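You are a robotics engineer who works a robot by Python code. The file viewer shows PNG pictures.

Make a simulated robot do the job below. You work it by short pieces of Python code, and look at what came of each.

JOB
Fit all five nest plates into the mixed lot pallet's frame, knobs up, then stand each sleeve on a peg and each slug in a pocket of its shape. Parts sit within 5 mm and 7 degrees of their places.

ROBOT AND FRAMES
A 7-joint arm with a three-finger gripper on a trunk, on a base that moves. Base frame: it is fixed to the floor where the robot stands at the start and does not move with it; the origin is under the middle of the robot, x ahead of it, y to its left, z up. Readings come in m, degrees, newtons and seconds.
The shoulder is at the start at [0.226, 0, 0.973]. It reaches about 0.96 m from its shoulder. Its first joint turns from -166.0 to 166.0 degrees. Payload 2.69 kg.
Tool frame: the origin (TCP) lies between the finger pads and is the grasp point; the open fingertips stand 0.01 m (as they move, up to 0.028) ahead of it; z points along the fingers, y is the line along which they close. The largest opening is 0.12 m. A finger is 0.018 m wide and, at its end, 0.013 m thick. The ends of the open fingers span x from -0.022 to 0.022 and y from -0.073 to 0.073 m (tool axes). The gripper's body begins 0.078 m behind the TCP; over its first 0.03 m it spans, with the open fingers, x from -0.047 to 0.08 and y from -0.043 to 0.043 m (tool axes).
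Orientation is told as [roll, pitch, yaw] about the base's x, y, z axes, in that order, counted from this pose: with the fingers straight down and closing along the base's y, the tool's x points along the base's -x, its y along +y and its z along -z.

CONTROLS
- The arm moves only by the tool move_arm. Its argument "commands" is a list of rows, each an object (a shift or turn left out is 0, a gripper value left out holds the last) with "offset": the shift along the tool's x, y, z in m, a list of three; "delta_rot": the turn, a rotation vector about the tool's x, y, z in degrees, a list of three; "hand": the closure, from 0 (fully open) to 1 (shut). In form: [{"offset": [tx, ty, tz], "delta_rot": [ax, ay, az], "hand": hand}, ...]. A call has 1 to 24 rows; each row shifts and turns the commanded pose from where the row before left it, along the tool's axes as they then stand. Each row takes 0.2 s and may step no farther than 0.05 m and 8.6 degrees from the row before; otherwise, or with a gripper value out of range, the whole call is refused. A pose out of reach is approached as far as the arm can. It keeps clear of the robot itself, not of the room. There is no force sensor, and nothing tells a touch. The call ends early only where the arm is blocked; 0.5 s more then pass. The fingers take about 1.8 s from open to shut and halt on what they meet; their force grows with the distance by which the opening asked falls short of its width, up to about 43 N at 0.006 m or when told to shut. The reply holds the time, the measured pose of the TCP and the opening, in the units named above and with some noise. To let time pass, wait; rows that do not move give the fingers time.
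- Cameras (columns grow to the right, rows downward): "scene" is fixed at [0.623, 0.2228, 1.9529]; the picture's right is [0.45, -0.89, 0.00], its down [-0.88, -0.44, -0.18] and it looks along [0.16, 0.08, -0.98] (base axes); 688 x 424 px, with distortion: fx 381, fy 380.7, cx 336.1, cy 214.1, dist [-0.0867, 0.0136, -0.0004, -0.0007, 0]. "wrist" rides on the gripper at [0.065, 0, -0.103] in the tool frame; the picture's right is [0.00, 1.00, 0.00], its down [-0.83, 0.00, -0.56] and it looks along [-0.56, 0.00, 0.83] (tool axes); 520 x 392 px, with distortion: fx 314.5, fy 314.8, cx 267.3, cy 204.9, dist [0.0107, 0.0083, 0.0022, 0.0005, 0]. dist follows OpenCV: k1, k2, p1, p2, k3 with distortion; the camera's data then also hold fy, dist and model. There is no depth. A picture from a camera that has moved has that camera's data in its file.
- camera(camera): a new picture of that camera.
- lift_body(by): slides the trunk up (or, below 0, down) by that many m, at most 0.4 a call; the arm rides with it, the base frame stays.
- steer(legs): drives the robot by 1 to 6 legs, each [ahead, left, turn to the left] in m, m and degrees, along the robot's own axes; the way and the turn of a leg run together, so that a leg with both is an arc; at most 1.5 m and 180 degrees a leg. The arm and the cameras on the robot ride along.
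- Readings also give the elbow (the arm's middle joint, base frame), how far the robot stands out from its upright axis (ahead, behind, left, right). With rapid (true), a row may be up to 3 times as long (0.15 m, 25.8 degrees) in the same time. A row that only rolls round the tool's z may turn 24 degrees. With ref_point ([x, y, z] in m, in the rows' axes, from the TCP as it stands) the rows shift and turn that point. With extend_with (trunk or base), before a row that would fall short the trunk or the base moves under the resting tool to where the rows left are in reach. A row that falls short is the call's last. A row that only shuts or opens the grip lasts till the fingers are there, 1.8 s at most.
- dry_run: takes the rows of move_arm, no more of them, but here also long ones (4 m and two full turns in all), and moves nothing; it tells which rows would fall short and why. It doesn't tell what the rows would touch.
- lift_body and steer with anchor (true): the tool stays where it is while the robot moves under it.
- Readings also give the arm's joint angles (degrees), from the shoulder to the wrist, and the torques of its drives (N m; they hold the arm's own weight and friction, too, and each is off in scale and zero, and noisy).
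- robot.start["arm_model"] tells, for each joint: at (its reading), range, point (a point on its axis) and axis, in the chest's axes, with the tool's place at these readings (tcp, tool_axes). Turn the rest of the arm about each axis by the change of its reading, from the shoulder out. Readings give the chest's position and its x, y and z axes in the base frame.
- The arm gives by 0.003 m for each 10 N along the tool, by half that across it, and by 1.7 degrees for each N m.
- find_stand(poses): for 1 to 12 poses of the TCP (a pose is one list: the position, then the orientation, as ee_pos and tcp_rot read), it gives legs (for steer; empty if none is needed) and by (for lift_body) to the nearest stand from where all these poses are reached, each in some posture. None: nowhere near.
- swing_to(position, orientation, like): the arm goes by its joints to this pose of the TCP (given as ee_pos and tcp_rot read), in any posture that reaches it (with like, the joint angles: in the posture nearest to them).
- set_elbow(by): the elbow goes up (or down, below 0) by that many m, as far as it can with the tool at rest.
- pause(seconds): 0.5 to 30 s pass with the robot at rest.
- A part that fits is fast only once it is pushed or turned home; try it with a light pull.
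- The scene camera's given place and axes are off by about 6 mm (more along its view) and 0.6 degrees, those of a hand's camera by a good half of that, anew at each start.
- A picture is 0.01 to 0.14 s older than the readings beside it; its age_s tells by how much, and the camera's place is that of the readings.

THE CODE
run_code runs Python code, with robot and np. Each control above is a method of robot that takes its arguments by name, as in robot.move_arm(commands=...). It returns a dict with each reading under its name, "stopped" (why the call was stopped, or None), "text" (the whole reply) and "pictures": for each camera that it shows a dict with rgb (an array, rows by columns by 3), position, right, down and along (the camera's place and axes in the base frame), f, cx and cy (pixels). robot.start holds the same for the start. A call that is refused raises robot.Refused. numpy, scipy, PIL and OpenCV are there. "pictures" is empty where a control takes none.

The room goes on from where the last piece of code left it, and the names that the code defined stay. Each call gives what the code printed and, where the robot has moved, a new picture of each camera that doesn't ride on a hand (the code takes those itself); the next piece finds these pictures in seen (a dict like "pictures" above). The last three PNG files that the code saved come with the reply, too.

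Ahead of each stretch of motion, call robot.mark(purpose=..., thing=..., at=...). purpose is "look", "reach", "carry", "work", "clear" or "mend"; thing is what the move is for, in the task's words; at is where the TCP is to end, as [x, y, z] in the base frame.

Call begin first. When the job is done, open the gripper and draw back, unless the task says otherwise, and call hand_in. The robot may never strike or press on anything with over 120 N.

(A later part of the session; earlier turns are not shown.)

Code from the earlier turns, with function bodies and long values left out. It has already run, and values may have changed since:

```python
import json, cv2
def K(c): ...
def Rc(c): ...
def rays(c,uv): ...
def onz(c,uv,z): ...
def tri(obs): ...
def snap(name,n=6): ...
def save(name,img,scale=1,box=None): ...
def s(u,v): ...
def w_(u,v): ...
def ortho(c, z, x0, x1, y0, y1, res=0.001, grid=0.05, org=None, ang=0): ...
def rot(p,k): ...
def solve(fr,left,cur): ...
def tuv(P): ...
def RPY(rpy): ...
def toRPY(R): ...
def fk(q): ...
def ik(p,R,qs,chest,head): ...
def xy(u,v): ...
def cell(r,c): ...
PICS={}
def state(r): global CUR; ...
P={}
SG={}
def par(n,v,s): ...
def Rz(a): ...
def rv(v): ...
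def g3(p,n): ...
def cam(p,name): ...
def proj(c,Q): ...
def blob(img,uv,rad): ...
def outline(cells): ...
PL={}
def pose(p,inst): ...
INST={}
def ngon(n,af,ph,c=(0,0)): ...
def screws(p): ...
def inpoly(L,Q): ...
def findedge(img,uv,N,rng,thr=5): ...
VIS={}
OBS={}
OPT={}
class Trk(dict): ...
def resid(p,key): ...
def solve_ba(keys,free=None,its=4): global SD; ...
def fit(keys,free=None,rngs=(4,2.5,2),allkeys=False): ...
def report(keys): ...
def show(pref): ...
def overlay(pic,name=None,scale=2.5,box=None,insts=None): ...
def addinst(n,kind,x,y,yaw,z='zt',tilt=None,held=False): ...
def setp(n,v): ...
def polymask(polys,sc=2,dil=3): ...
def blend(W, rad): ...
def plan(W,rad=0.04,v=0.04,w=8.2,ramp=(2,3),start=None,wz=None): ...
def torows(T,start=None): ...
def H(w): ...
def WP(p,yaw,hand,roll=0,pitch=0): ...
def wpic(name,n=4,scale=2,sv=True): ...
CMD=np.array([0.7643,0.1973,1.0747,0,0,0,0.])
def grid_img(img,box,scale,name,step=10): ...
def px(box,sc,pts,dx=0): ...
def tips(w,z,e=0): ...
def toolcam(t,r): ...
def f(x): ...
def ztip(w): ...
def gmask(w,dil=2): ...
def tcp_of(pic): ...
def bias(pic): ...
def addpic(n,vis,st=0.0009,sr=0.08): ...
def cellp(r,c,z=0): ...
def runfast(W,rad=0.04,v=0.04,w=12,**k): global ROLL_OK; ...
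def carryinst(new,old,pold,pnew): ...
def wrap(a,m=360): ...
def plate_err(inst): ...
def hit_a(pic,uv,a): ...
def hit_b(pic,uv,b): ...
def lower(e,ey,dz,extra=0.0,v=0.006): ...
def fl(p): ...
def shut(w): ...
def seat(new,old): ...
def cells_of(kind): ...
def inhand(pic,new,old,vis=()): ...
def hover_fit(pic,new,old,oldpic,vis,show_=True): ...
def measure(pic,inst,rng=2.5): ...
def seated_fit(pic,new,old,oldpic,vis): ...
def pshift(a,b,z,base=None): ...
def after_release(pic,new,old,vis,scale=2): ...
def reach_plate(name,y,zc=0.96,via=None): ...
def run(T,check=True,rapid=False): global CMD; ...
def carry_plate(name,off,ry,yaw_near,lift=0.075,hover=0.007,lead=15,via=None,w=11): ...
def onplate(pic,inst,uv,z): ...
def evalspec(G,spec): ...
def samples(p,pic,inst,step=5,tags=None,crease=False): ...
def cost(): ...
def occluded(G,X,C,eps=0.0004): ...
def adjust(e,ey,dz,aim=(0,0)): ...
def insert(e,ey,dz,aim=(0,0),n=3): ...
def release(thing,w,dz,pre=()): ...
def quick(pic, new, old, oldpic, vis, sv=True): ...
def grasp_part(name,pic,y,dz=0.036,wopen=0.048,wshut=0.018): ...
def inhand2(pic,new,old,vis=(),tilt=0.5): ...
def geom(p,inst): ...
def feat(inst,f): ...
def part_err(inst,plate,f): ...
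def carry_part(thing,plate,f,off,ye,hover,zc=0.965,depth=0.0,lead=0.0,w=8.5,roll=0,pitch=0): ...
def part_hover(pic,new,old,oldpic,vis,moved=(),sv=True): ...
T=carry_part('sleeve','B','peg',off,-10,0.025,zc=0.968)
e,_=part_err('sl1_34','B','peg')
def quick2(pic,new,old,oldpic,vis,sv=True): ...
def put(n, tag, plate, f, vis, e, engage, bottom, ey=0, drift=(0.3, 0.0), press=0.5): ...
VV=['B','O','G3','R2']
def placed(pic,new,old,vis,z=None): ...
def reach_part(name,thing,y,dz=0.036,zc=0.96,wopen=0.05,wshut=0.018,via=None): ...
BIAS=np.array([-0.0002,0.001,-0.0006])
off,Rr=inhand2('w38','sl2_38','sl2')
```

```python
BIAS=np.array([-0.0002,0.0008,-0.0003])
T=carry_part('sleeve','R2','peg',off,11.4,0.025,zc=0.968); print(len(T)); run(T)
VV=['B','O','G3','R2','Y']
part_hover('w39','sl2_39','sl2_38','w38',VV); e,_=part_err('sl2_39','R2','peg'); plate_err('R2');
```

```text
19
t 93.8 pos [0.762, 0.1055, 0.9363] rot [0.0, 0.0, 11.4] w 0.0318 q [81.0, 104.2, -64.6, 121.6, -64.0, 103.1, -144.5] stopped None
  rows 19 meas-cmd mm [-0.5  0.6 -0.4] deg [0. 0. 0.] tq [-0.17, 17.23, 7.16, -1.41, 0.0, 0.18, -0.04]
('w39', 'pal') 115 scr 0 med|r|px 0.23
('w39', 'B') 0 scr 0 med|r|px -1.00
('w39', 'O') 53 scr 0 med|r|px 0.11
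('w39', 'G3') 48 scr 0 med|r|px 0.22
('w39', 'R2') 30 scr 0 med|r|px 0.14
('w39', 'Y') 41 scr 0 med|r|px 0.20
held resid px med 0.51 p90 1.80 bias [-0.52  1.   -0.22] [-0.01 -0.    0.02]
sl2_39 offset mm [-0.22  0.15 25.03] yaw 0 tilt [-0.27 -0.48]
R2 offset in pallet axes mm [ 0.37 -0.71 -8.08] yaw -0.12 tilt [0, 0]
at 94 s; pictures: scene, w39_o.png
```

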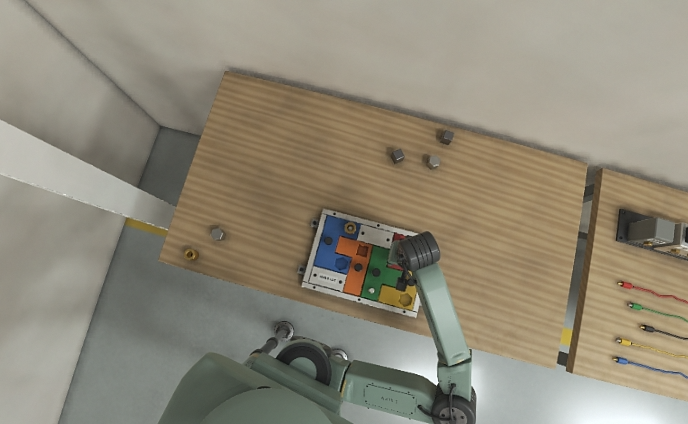

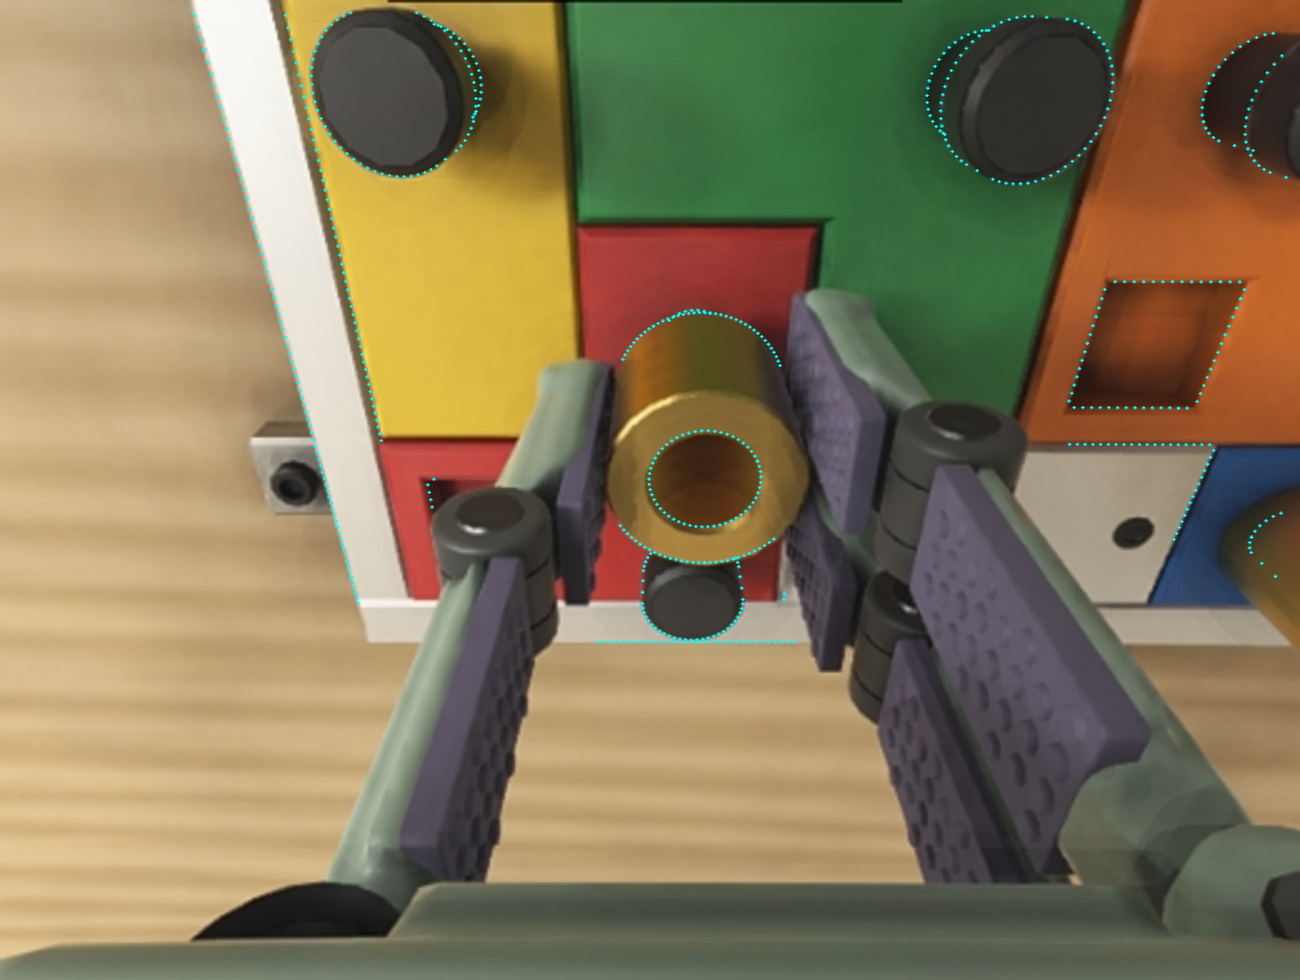

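```python
def put(n,tag,plate,f,vis,e,engage,bottom,ey=0,drift=(0.3,0.0),press=0.5,lim=1.2):
    dz=e[2]*1000-engage; a,b=-e[0]*1000+drift[0],-e[1]*1000+drift[1]
    T=[pshift(a,b,-dz*k) for k in (0.15,0.55,1)]
    for t in T: t[5]-=ey
    run(T,check=False)
    db,res=quick2('w%d'%(n+1),tag+'_%d'%(n+1),tag+'_%d'%n,'w%d'%n,vis,sv=False); e,ey=part_err(tag+'_%d'%(n+1),plate,f)
    if db[2]>1.3 or res>lim:
        save('a.png',PICS['w%d'%(n+1)]['rgb'],2); print('NOT FREE'); return False
    dz=e[2]*1000-bottom+press; a,b=np.clip(-e[:2]*1000*0.5,-0.5,0.5)
    ks=(0.35,0.75,1) if dz>8 else (0.6,1)
    run([pshift(a,b,-dz*k) for k in ks],check=False)
    db,res=quick2('w%d'%(n+2),tag+'_%d'%(n+2),tag+'_%d'%(n+1),'w%d'%(n+1),vis); part_err(tag+'_%d'%(n+2),plate,f); return True
put(39,'sl2','R2','peg',VV,e,14,0)
```

```text
t 94.8 pos [0.7617, 0.1065, 0.9248] rot [0.0, 0.1, 11.4] w 0.0318 q [80.9, 103.4, -65.8, 122.4, -65.2, 102.3, -144.3] stopped None
  rows 3 meas-cmd mm [-1.3  1.7 -0.8] deg [-0.02  0.1  -0.  ] tq [-0.95, 18.22, 7.13, -1.24, -0.09, 0.12, 0.01]
held resid px med 0.96 p90 2.92 bias change mm [0.58 0.22 0.21] deg [ 0.06  0.04 -0.06]
sl2_40 offset mm [ 0.9   0.15 14.21] yaw 0 tilt [-0.25 -0.55]
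t 95.7 pos [0.7623, 0.1059, 0.9105] rot [0.0, 0.0, 11.4] w 0.0318 q [81.3, 102.2, -67.2, 123.8, -66.8, 101.4, -144.1] stopped None
  rows 3 meas-cmd mm [-0.3  1.2 -0.4] deg [0. 0. 0.] tq [-0.35, 17.04, 6.55, -0.82, -0.22, 0.06, -0.02]
held resid px med 0.67 p90 2.91 bias change mm [-0.56 -0.5   0.64] deg [-0.04 -0.01  0.03]
sl2_41 offset mm [-0.2  -0.33  0.14] yaw 0 tilt [-0.25 -0.51]
at 96 s; pictures: scene, w41.png
```

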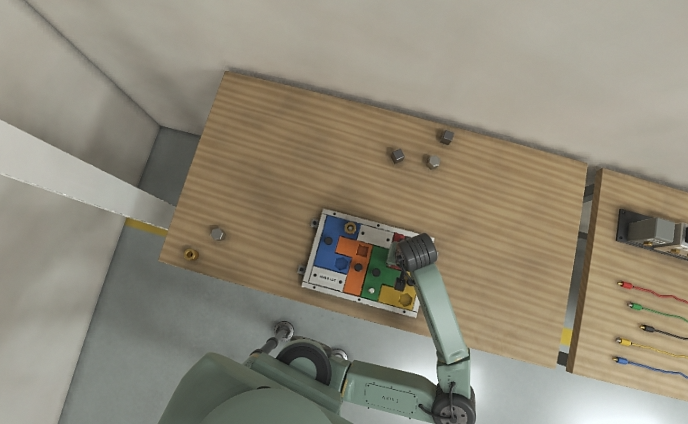

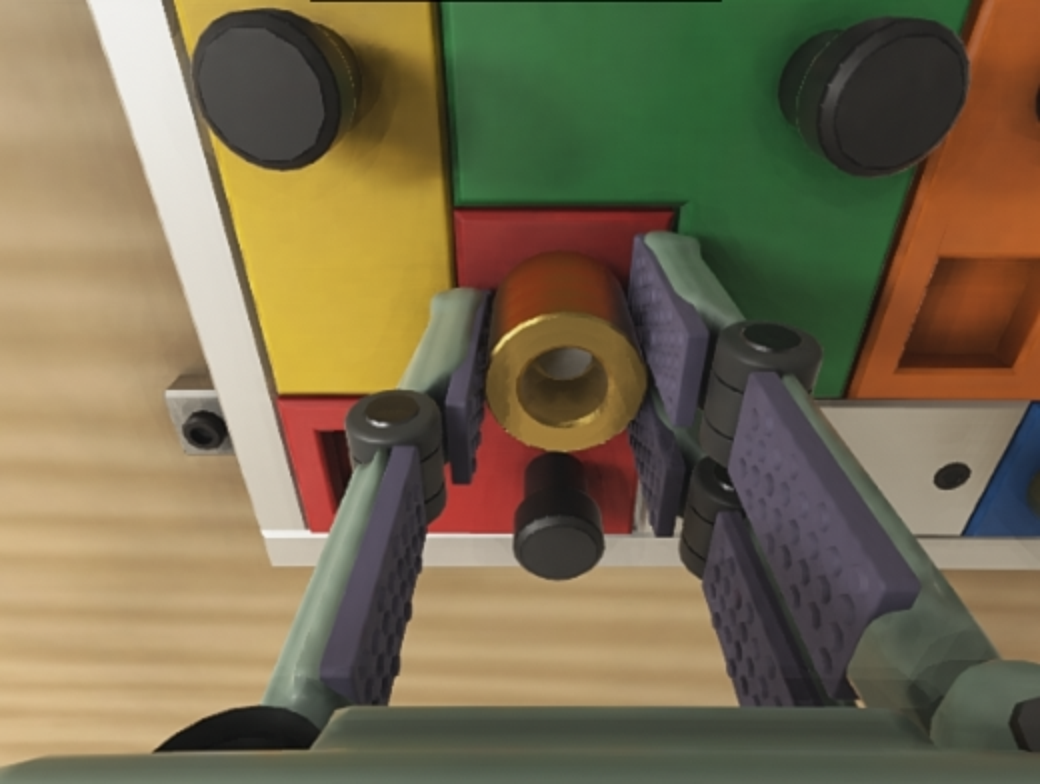

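```python
release('sleeve',0.048,0.048)
placed('w42','S2','sl2_41',VV); part_err('S2','R2','peg')
BIAS=np.array([-0.0002,0.001,-0.0008])
reach_part('sl3','sleeve',11.4,via=[WP([0.70,0.40,0.965],11.4,H(0.052))]); c=wpic('w43',sv=False)
off,Rr=inhand2('w43','sl3_43','sl3'); VIS['w43'].append('hex2'); overlay('w43',scale=2)
```

```text
t 97.5 pos [0.7612, 0.1054, 0.9583] rot [-0.1, 0.0, 11.4] w 0.0475 q [80.9, 106.1, -62.3, 119.4, -61.6, 104.7, -145.1] stopped None
  rows 5 meas-cmd mm [-1.4  0.7 -0.6] deg [-0.1  -0.02 -0.  ] tq [-0.95, 17.69, 6.45, -1.34, 0.06, 0.26, -0.05]
('w42', 'pal') 117 scr 0 med|r|px 0.18
('w42', 'B') 1 scr 0 med|r|px 1.02
('w42', 'O') 57 scr 0 med|r|px 0.14
('w42', 'G3') 42 scr 0 med|r|px 0.19
('w42', 'R2') 36 scr 0 med|r|px 0.30
('w42', 'Y') 38 scr 0 med|r|px 0.18
('w42', 'S2') 77 scr 0 med|r|px 0.22
S2 offset mm [ 0.06 -0.32 -0.57] yaw 0 tilt [-0.09  0.08]
t 101.8 pos [0.5114, 0.6416, 0.8839] rot [0.2, 0.2, 11.2] w 0.05 q [-18.6, 107.8, -79.4, 111.1, -69.5, 92.7, -59.2] stopped None
  rows 18 meas-cmd mm [ 1.   1.  -0.5] deg [ 0.16  0.24 -0.2 ] tq [-0.38, 19.58, 7.5, -0.59, 0.0, 0.12, -0.04]
t 102.7 pos [0.5115, 0.6416, 0.884] rot [0.2, 0.2, 11.1] w 0.0321 q [-18.6, 107.8, -79.4, 111.2, -69.5, 92.7, -59.2] stopped None
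  rows 1 meas-cmd mm [ 1.1  1.  -0.4] deg [ 0.16  0.24 -0.3 ] tq [-0.51, 19.72, 7.57, -0.68, -0.02, 0.08, -0.05]
('w43', 'sl3_43') 65 scr 0 med|r|px 0.23
in hand mm [ 1.26 -0.53 35.31] axis in tool [ 0.74 -0.05] yaw 0
at 103 s; pictures: scene, w42_o.png, w43_o.png
```

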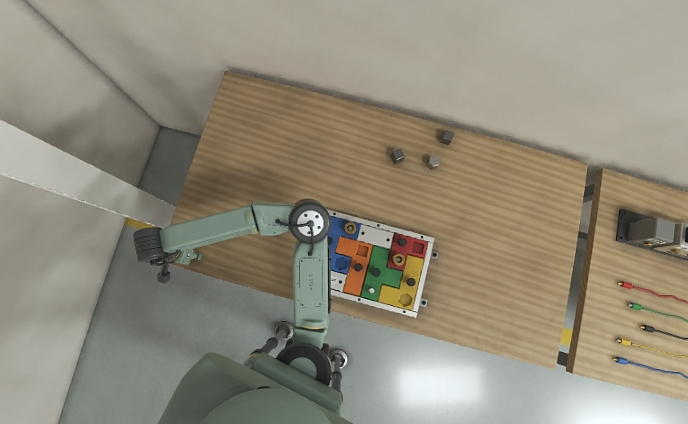

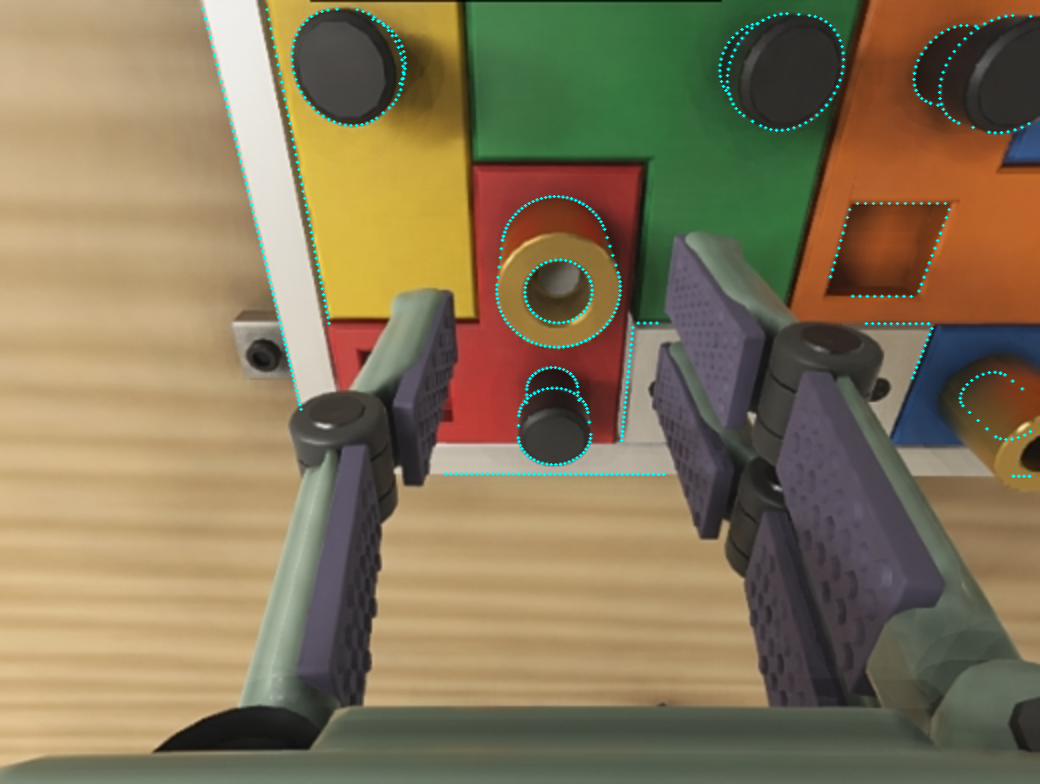

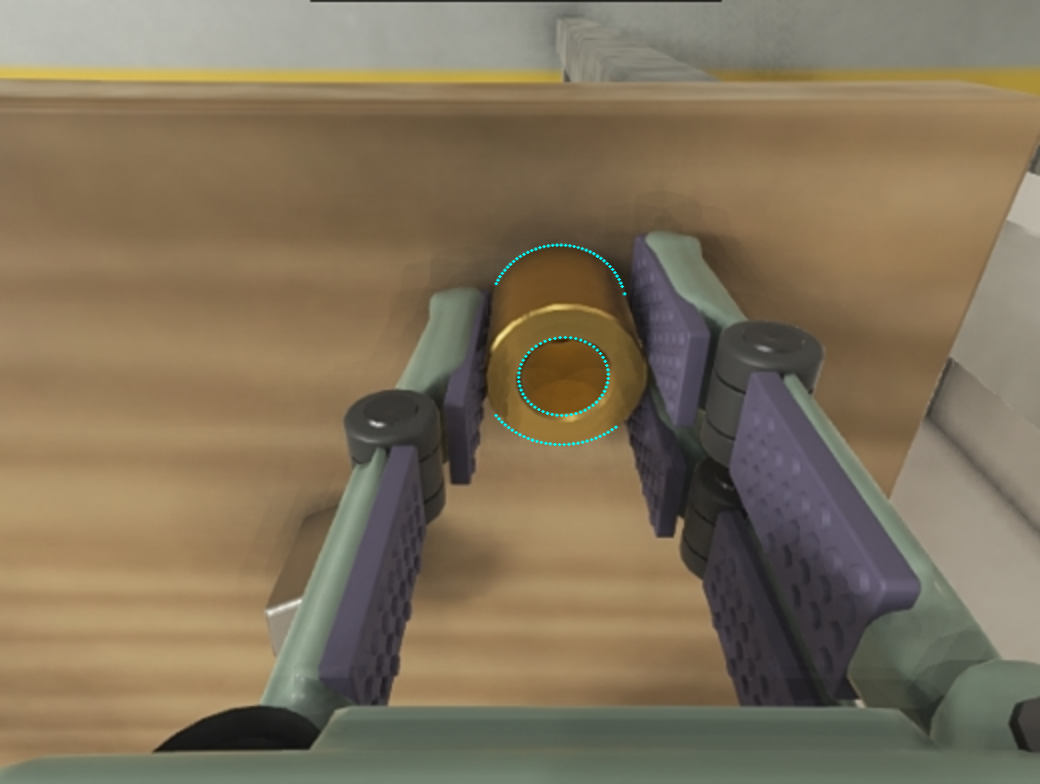

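```python
def carry_part(thing,plate,f,off,ye,hover,zc=0.965,depth=0.0,lead=0.0,w=8.5,roll=0,pitch=0,via=None,rad=0.025):
    h=CMD[6]; tg=feat(plate,f)+[0,0,hover]-RPY([roll,pitch,ye])@off-BIAS
    robot.mark(purpose='carry',thing=thing,at=fl(tg-[0,0,hover+depth]))
    W=[WP(np.r_[CMD[:2],zc],CMD[5]+lead,h,*CMD[3:5])]+(via or [])+[WP(np.r_[tg[:2],zc],ye,h,roll,pitch),WP(tg+[0,0,0.012],ye,h,roll,pitch)]
    T=plan(W,rad=[rad]+[0.15]*len(via or [])+[0.025],w=w,v=0.045,ramp=(2,1.5))
    T=np.vstack([T]+[WP(tg+[0,0,d],ye,h,roll,pitch) for d in (0.005,0.0015,0)]); return T
BIAS=np.array([-0.0005,0.001,0.0])
T=carry_part('sleeve','G3','peg',off,11.4,0.025,zc=0.968,via=[WP([0.69,0.37,0.968],11.4,CMD[6])]); print(len(T)); run(T)
part_hover('w44','sl3_44','sl3_43','w43',VV+['S2']); e,_=part_err('sl3_44','G3','peg'); plate_err('G3');
```

```text
19
t 106.8 pos [0.654, 0.1356, 0.9373] rot [0.0, 0.1, 11.2] w 0.0321 q [91.6, 103.9, -53.4, 138.5, -52.8, 101.8, -135.7] stopped None
  rows 19 meas-cmd mm [-1.4  0.7  0.4] deg [-0.02  0.1  -0.2 ] tq [-0.32, 14.23, 5.19, -2.1, -0.13, 0.11, -0.01]
('w44', 'pal') 293 scr 5 med|r|px 0.29
('w44', 'B') 7 scr 0 med|r|px 1.15
('w44', 'O') 3 scr 0 med|r|px 1.39
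('w44', 'G3') 29 scr 0 med|r|px 0.28
('w44', 'R2') 5 scr 0 med|r|px 0.34
('w44', 'Y') 73 scr 0 med|r|px 0.34
('w44', 'S2') 0 scr 0 med|r|px -1.00
held resid px med 0.33 p90 1.91 bias [0.2  1.31 0.47] [-0.03  0.1  -0.3 ]
sl3_44 offset mm [ 0.77  0.12 25.37] yaw 0 tilt [-0.58 -0.01]
G3 offset in pallet axes mm [ 0.43 -0.11 -7.97] yaw 0.21 tilt [0, 0]
at 107 s; pictures: scene, w44_o.png
```

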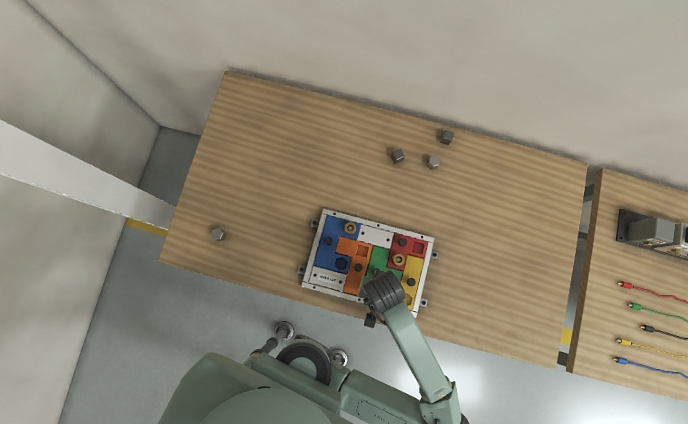

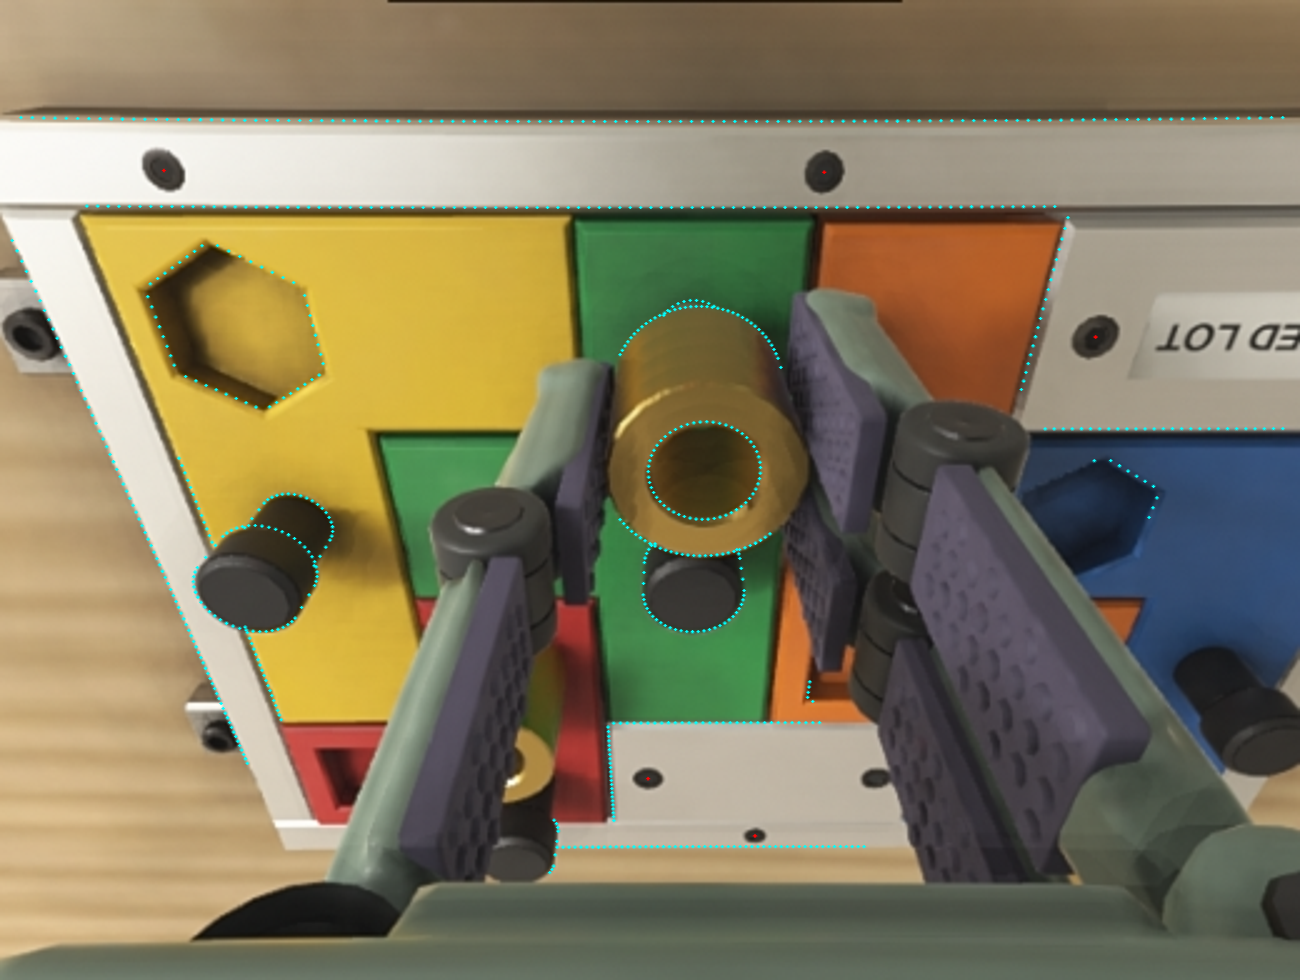

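```python
put(44,'sl3','G3','peg',VV,e,14,0,drift=(0.5,0))
```

```text
t 107.8 pos [0.6545, 0.135, 0.9247] rot [0.0, 0.0, 11.2] w 0.0321 q [91.8, 102.8, -54.8, 139.9, -54.3, 101.1, -135.4] stopped None
  rows 3 meas-cmd mm [-0.7  0.3 -0.8] deg [ 0.   0.  -0.2] tq [-0.12, 14.38, 5.31, -1.99, 0.13, 0.26, -0.07]
held resid px med 0.60 p90 2.31 bias change mm [-0.47  0.2  -0.97] deg [-0.01 -0.15  0.01]
sl3_45 offset mm [ 0.17  0.27 13.02] yaw 0 tilt [-0.73  0.03]
t 108.7 pos [0.6526, 0.1355, 0.9122] rot [0.1, 0.1, 11.2] w 0.0321 q [92.1, 102.0, -57.1, 141.4, -56.3, 99.7, -135.4] stopped None
  rows 3 meas-cmd mm [-2.5  0.9  0.2] deg [ 0.08  0.12 -0.2 ] tq [0.13, 14.45, 5.15, -1.67, 0.04, 0.25, -0.07]
held resid px med 0.98 p90 3.11 bias change mm [-0.88 -0.28  1.12] deg [0.19 0.1  0.16]
sl3_46 offset mm [-0.87  0.16  0.62] yaw 0 tilt [-0.66 -0.18]
at 109 s; pictures: scene, w46.png
```

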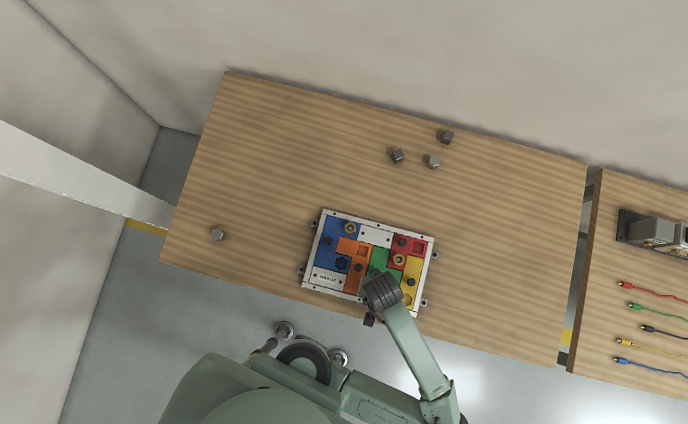

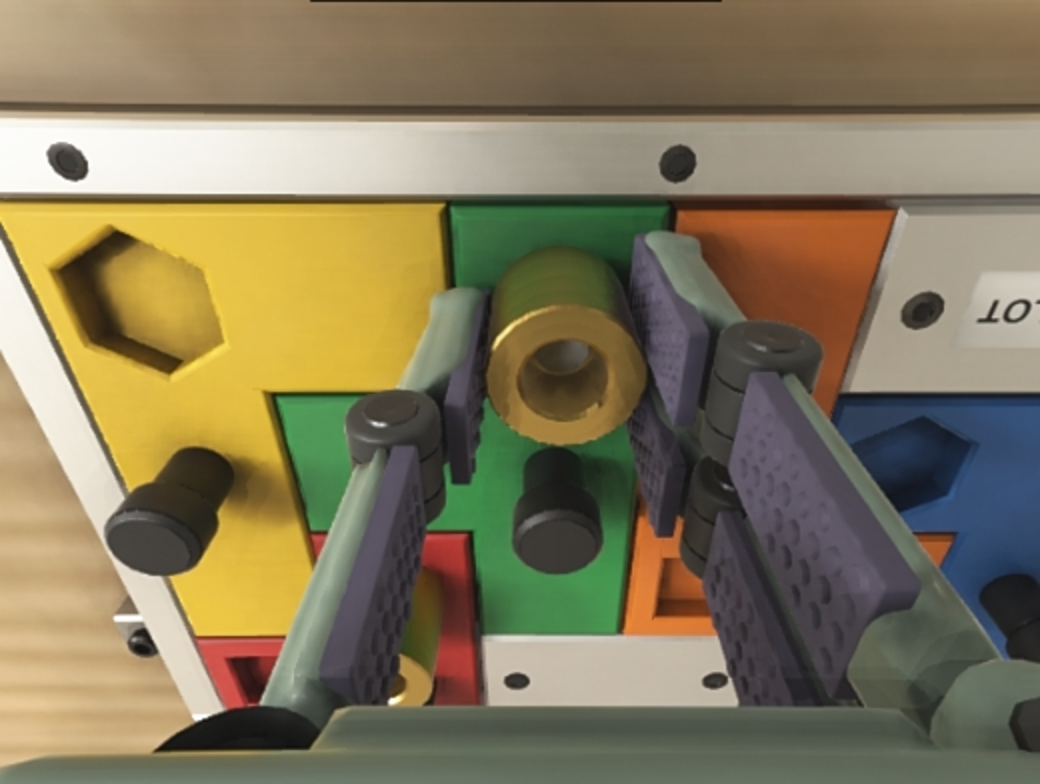

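```python
release('sleeve',0.048,0.048)
placed('w47','S3','sl3_46',VV+['S2']); part_err('S3','G3','peg')
c=cam(P,'w38'); a=onz(c,[w_(177,38),w_(297,90),w_(383,10)],P['zt']+0.039); print(a)
d=np.diff(a[:,:2],axis=0); ang=(np.degrees(np.arctan2(d[:,1],d[:,0]))+90)%60; print(ang,np.linalg.norm(d,axis=1))
show(['hex2.','hex1.','sq1.','sq2.','hxw','hxh','sqw','sqh'])
def hitplane(pic,inst,uv,ax,val):
    c=cam(P,pic); R,t=pose(P,inst); d=rays(c,uv)@R; o=R.T@(c['position']-t); s_=(val-o[ax])/d[:,ax]; return np.round((o+d*s_[:,None])*1000,1)
print('red pocket wall',hitplane('w13','red_13',px((300,80),6,[(752,300),(668,300),(640,420),(622,530)]),1,P['pitch']+P['sqp']/2))
save('a.png',np.clip(PICS['w41']['rgb']*1.3,0,255),8,(435,115,520,200))
g_=PICS['w30']['rgb']; save('b.png',np.clip(g_*1.3,0,255),8,(435,115,520,205))
```

```text
t 110.6 pos [0.6532, 0.1356, 0.9601] rot [0.1, 0.1, 11.2] w 0.0478 q [91.5, 105.6, -50.6, 135.9, -49.8, 103.4, -136.2] stopped None
  rows 5 meas-cmd mm [-1.9  1.   0.1] deg [ 0.08  0.12 -0.2 ] tq [-0.61, 15.13, 4.96, -2.37, 0.04, 0.23, -0.02]
('w47', 'pal') 291 scr 5 med|r|px 0.17
('w47', 'B') 0 scr 0 med|r|px -1.00
('w47', 'O') 13 scr 0 med|r|px 0.98
('w47', 'G3') 37 scr 0 med|r|px 0.20
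('w47', 'R2') 12 scr 0 med|r|px 0.20
('w47', 'Y') 63 scr 0 med|r|px 0.56
('w47', 'S2') 11 scr 0 med|r|px 0.06
('w47', 'S3') 79 scr 0 med|r|px 0.18
S3 offset mm [ 0.48  0.36 -1.57] yaw 0 tilt [0.03 0.07]
[[0.60767536 0.58543993 0.88636584]
 [0.61391696 0.60046585 0.88636584]
 [0.604225   0.61409882 0.88636584]]
[37.44253276 35.40982176] [0.01627071 0.01672698]
sqw=0.0278(0.0000); sqh=0.0397(0.0000); hxw=0.0314(0.0000); hxh=0.0373(0.0000); sq1.x=1.0460(0.0000); sq1.y=0.2341(0.0000); sq1.yaw=50.2928(0.0000); sq2.x=1.1698(0.0000); sq2.y=0.1236(0.0000); sq2.yaw=6.4071(0.0000); hex1.x=1.0770(0.0000); hex1.y=0.1297(0.0000); hex1.yaw=42.7864(0.0000); hex2.x=0.5988(0.0000); hex2.y=0.6000(0.0000); hex2.yaw=14.7358(0.0000)
red pocket wall [[-13.3  64.7  11.2]
 [ -8.5  64.7  -1.9]
 [  1.9  64.7  -1.3]
 [ 11.3  64.7   0.6]]
at 111 s; pictures: scene, w47_o.png, a.png, b.png
```

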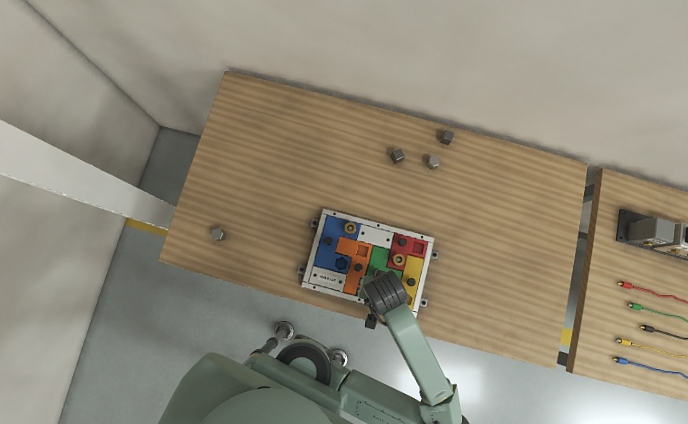

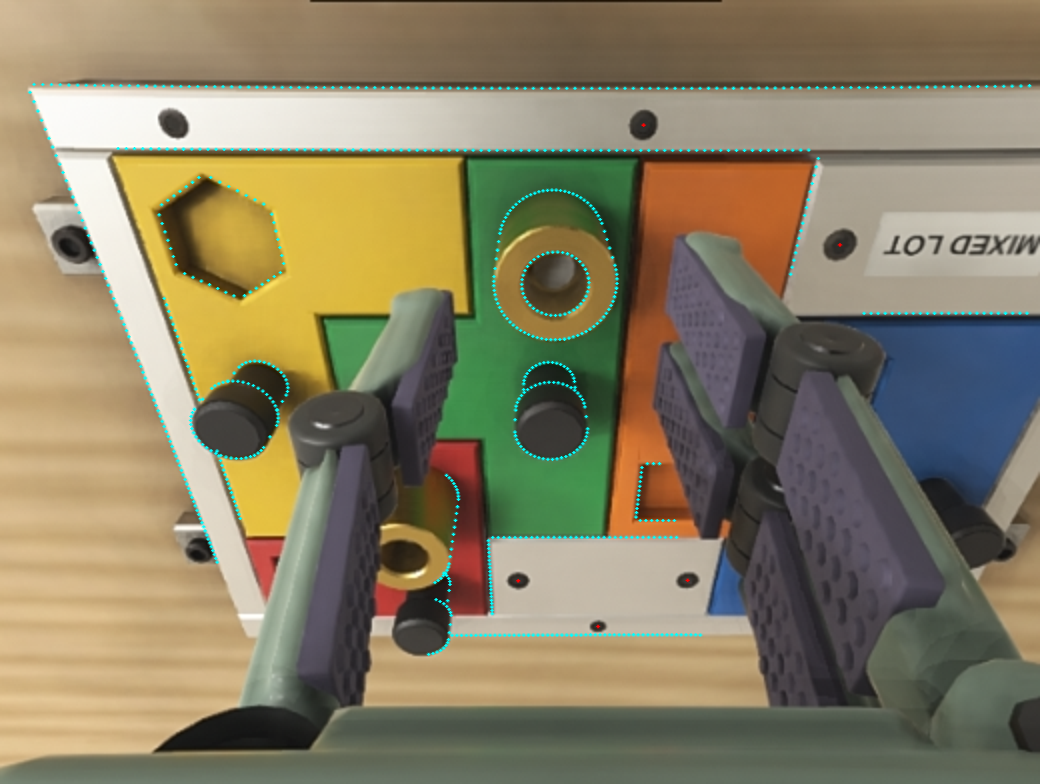

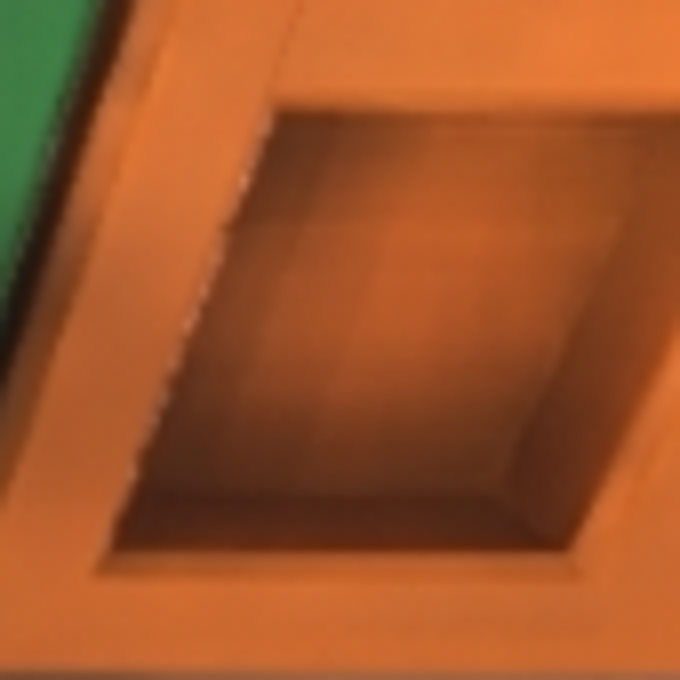

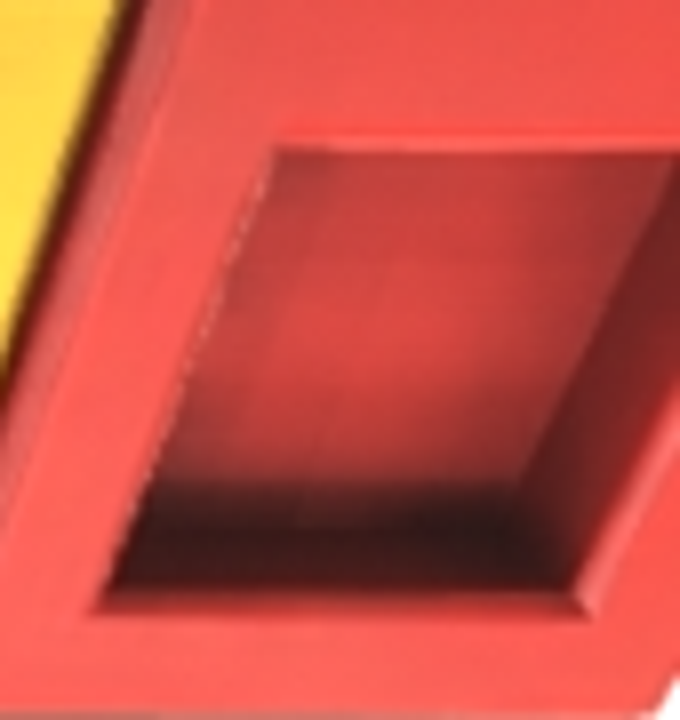

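```python
print('orange',hitplane('w41','O',px((435,115),8,[(300,550),(300,495)]),1,P['pitch']+P['sqp']/2),hitplane('w41','O',px((435,115),8,[(640,410),(560,350)]),0,-P['sqp']/2))
print('red',hitplane('w30','R2',px((435,115),8,[(300,590),(300,530)]),1,P['pitch']+P['sqp']/2),hitplane('w30','R2',px((435,115),8,[(640,460),(560,410)]),0,-P['sqp']/2))
setp('hex2.yaw',36.4)
for k in [k for k in OBS if k[1]=='hex2']: del OBS[k]
VIS['w38'].append('hex2'); fit([('w38','hex2'),('s0','hex2')],free=lambda n:n.startswith('hex2.'),rngs=(4,2)); show(['hex2.']); report([('w38','hex2'),('s0','hex2')])
y=-48.5+wrap(P['hex2.yaw']-90+48.5,60); print(y)
g=np.array([P['hex2.x'],P['hex2.y'],P['zt']+0.042])
robot.mark(purpose='reach',thing='hex slug',at=fl(g))
run(plan([WP([0.69,0.37,0.975],-20,H(0.05)),WP(np.r_[g[:2],0.94],y,H(0.052))],rad=0.15,v=0.048,w=8.5,ramp=(2,3)))
c=wpic('w48',sv=False); addpic('w48',['hex2']); OPT['hex2']=dict(crease=False,step=4)
fit([('w48','hex2')],free=lambda n:n.startswith('hex2.'),rngs=(5,3)); fit([('w48','hex2'),('w38','hex2'),('w1','hex1')],rngs=(2,2),allkeys=True); report([('w48','hex2')]); show(['hex2.','hxw','hxh','hxp','cs']); overlay('w48',scale=5,box=(180,70,380,220))
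```

```text
orange [[ 2.1 64.7  9.9]
 [-2.  64.7  2.5]] [[-14.6  54.4  10.3]
 [-14.6  54.1   2.4]]
red [[ 3.  64.7 10.8]
 [-1.2 64.7  3. ]] [[-14.6  55.7  10. ]
 [-14.6  56.    2.5]]
hex2.x=0.5981(0.0001); hex2.y=0.5994(0.0003); hex2.yaw=38.0845(2.5208)
('w38', 'hex2') 4 scr 0 med|r|px 0.06
('s0', 'hex2') 8 scr 0 med|r|px 0.28
-51.91551579526939
t 113.8 pos [0.5986, 0.5992, 0.9405] rot [0.1, -0.1, -51.9] w 0.0518 q [-4.7, 113.2, -74.7, 109.0, -63.2, 95.8, -9.8] stopped None
  rows 13 meas-cmd mm [ 0.5 -0.2  0.5] deg [-0.02 -0.14  0.02] tq [-0.83, 19.3, 6.86, -1.43, 0.06, 0.23, 0.0]
('w48', 'hex2') 33 scr 0 med|r|px 0.33
hxp=0.0333(0.0000); hxw=0.0315(0.0003); hxh=0.0364(0.0010); hex2.x=0.5976(0.0006); hex2.y=0.5981(0.0006); hex2.yaw=36.9262(0.4694); cs=0.0009(0.0004)
at 114 s; pictures: scene, w48_o.png
```

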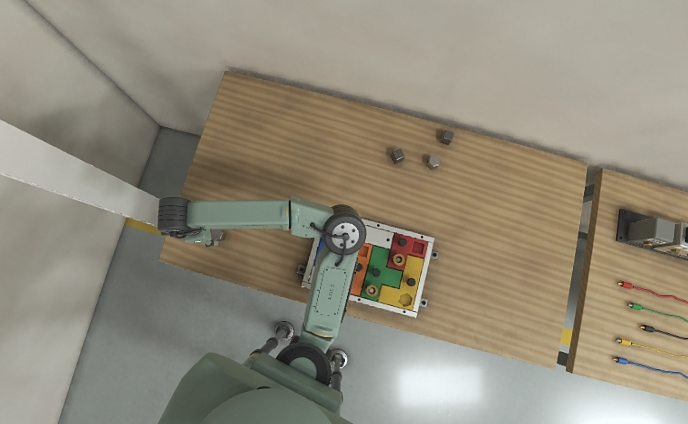

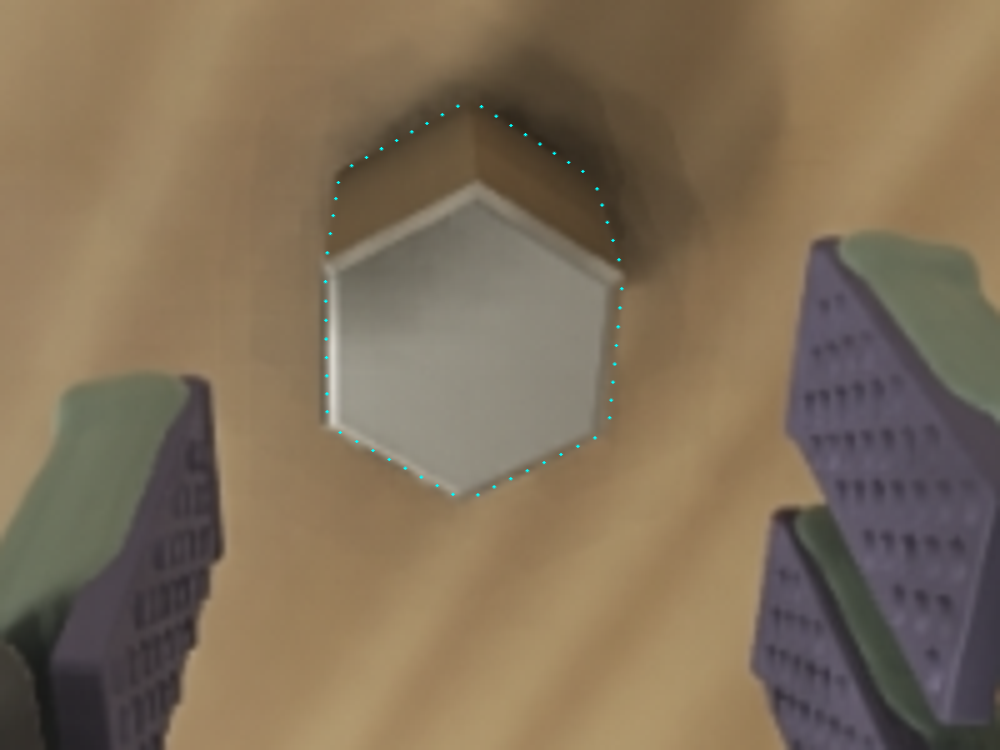

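```python
par('cs',0.0014,0.0002)
class OptD(dict):
    def get(s,k,d=None):
        if k in s: return s[k]
        if isinstance(k,str) and k in INST and INST[k]['kind'] in('sq','hex'): return dict(crease=True,step=3)
        return d
OPT=OptD({k:v for k,v in OPT.items() if k!='hex2'})
for i in('hex1','hex2','sq1','sq2'): OPT[('s0',i)]=dict(crease=False)
ks=[k for k in OBS if k[1] in('hex1','hex2','sq1','sq2')]
fit(ks,rngs=(2,2),allkeys=True); report(ks); show(['hex2.','hxw','hxh','sqw','sqh','cs'])
y=-48.5+wrap(P['hex2.yaw']-90+48.5,60)
grasp_part('hex2','w48',y,dz=0.044,wopen=0.047,wshut=0.018); c=wpic('w49',sv=False)
off,Rr=inhand2('w49','hex2_49','hex2'); overlay('w49',scale=5,box=(180,100,380,260))
```

```text
('s0', 'sq1') 10 scr 0 med|r|px 0.12
('s0', 'sq2') 10 scr 0 med|r|px 0.08
('s0', 'hex1') 7 scr 0 med|r|px 0.29
('w1', 'sq1') 40 scr 0 med|r|px 0.13
('w1', 'hex1') 35 scr 0 med|r|px 0.26
('w1', 'sq2') 23 scr 0 med|r|px 0.13
('w2', 'sq1') 56 scr 0 med|r|px 0.16
('w3', 'sq1') 66 scr 0 med|r|px 0.17
('w38', 'hex2') 29 scr 0 med|r|px 0.20
('s0', 'hex2') 8 scr 0 med|r|px 0.22
('w48', 'hex2') 61 scr 0 med|r|px 0.46
sqw=0.0278(0.0001); sqh=0.0405(0.0004); hxw=0.0316(0.0002); hxh=0.0364(0.0005); hex2.x=0.5977(0.0006); hex2.y=0.5980(0.0006); hex2.yaw=36.5419(0.3448); cs=0.0013(0.0002)
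shift mm [ -1.5  -1.9 -50.2]
t 115.1 pos [0.5965, 0.5989, 0.8897] rot [0.2, 0.0, -53.5] w 0.0476 q [-4.4, 110.4, -79.3, 113.3, -67.2, 91.3, -6.7] stopped None
  rows 5 meas-cmd mm [-0.1  1.3 -0.1] deg [ 0.12 -0.16 -0.04] tq [-0.33, 18.73, 7.28, -0.83, -0.16, 0.08, -0.01]
t 116.1 pos [0.5965, 0.599, 0.8898] rot [0.2, 0.0, -53.5] w 0.0319 q [-4.4, 110.4, -79.3, 113.3, -67.2, 91.3, -6.7] stopped None
  rows 1 meas-cmd mm [-0.1  1.4  0. ] deg [ 0.12 -0.16 -0.04] tq [-0.7, 18.69, 7.17, -0.9, 0.0, 0.19, -0.02]
('w49', 'hex2_49') 61 scr 0 med|r|px 0.17
in hand mm [-0.14 -0.64 43.26] axis in tool [-0.36  0.19] yaw 36.21
at 116 s; pictures: scene, w49_o.png
```

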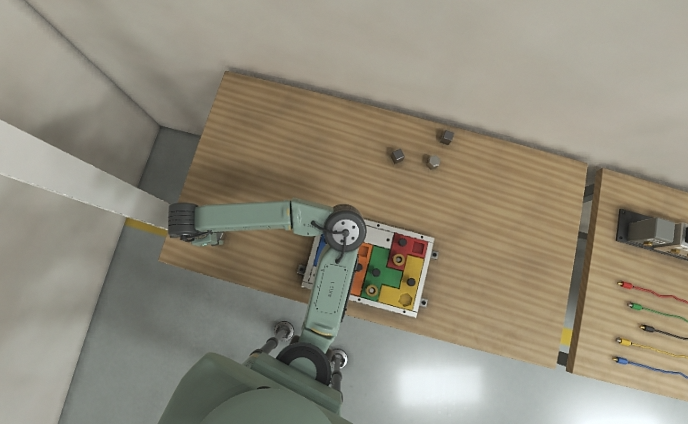

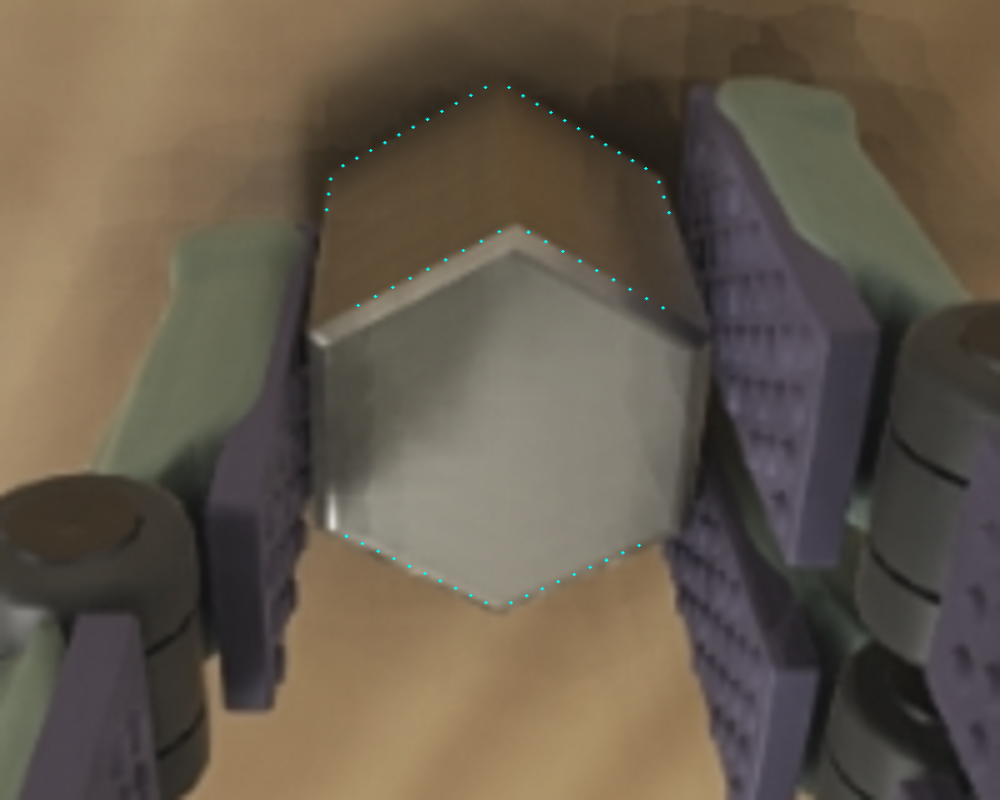

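```python
def unmask(pic,inst):
    c=cam(P,pic); R,t=pose(P,inst); g=geom(P,inst)[0]
    X=np.c_[g[1],np.full(len(g[1]),g[3]-0.001)]@R.T+t; m=np.zeros((392,520),np.uint8)
    cv2.fillConvexPoly(m,cv2.convexHull(np.round(proj(c,X)).astype(np.int32)),1); m=cv2.dilate(m,np.ones((5,5),np.uint8))>0
    PICS[pic]['mask']=PICS[pic]['mask']&~m
def inhand_print(pic,new):
    p_,R_=tcp_of(pic); R,t=pose(P,new); Rr=R_.T@R
    print('in hand mm',np.round(R_.T@(t-p_)*1000,2),'axis in tool',np.round(np.degrees(Rr[:2,2]),2),'rel yaw',round(P[new+'.yaw']-toRPY(R_)[2],2)); return R_.T@(t-p_),Rr
del P['hex2_49.z']; INST['hex2_49']['z']='zt'; unmask('w49','hex2_49'); par('hxw',0.032,0.0002)
fit([('w49','hex2_49'),('w48','hex2')],rngs=(2,2),allkeys=True); report([('w49','hex2_49'),('w48','hex2')]); show(['hxw','hxh','cs'])
off,Rr=inhand_print('w49','hex2_49'); overlay('w49',scale=5,box=(180,100,380,260)); print(bias('w49'))
ry=P['hex2_49.yaw']-toRPY(tcp_of('w49')[1])[2]
ye=-48.5+wrap(P['B.yaw']+30-ry+48.5,60)+0.1; print(ye)
BIAS=np.array([-0.0003,0.001,-0.0003])
T=carry_part('hex slug','B','hex',off,ye,0.006,zc=0.978,depth=0.009); print(len(T)); run(T)
def renew(old,new):
    addinst(new,INST[old]['kind'],P[old+'.x'],P[old+'.y'],P[old+'.yaw'],z='zf'); SG[new+'.x']=SG[new+'.y']=0.0003; SG[new+'.yaw']=0.15
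for o,n in (('O','O2'),('G3','G4'),('Y','Y2'),('B','B2')): renew(o,n)
VV=['B2','O2','G4','R2','Y2']
part_hover('w50','hex2_50','hex2_49','w49',VV+['S1','S2','S3'],sv=False); e,ey=part_err('hex2_50','B2','hex'); overlay('w50')
for i in VV: plate_err(i)
```

```text
('w49', 'hex2_49') 91 scr 0 med|r|px 0.20
('w48', 'hex2') 59 scr 0 med|r|px 0.36
hxw=0.0319(0.0001); hxh=0.0359(0.0005); cs=0.0013(0.0002)
in hand mm [-0.08 -0.59 42.59] axis in tool [-0.54  0.23] rel yaw 89.48
(array([ 0.00123241,  0.00155036, -0.00027431]), array([-0.03829595, -0.1596763 ,  0.01316748]))
-47.81907392879699
15
t 119.6 pos [0.6831, 0.243, 0.9266] rot [-0.1, 0.1, -48.1] w 0.0319 q [65.9, 103.2, -57.3, 137.0, -56.5, 101.0, -53.5] stopped None
  rows 15 meas-cmd mm [-0.8  0.4  1.3] deg [ 0.01  0.14 -0.28] tq [-0.29, 14.96, 5.55, -1.93, -0.11, 0.07, -0.04]
('w50', 'pal') 266 scr 3 med|r|px 0.34
('w50', 'B2') 49 scr 0 med|r|px 0.23
('w50', 'O2') 38 scr 0 med|r|px 0.18
('w50', 'G4') 0 scr 0 med|r|px -1.00
('w50', 'R2') 9 scr 0 med|r|px 0.50
('w50', 'Y2') 10 scr 0 med|r|px 0.24
('w50', 'S1') 0 scr 0 med|r|px -1.00
('w50', 'S2') 8 scr 0 med|r|px 0.17
('w50', 'S3') 27 scr 0 med|r|px 0.23
held resid px med 0.12 p90 0.93 bias [0.13 0.89 1.26] [ 0.1   0.12 -0.36]
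hex2_50 offset mm [ 0.23 -0.21  7.52] yaw -0.31 tilt [ 0.58 -0.48]
B2 offset in pallet axes mm [ 0.89 -0.24 -8.46] yaw 0.03 tilt [0, 0]
O2 offset in pallet axes mm [ 1.04  0.64 -8.46] yaw -0.26 tilt [0, 0]
G4 offset in pallet axes mm [ 0.43 -0.1  -8.46] yaw 0.18 tilt [0, 0]
R2 offset in pallet axes mm [ 0.5  -0.66 -8.46] yaw -0.13 tilt [0, 0]
Y2 offset in pallet axes mm [-0.26  0.36 -8.46] yaw 0.26 tilt [0, 0]
at 120 s; pictures: scene, w49_o.png, w50_o.png
```

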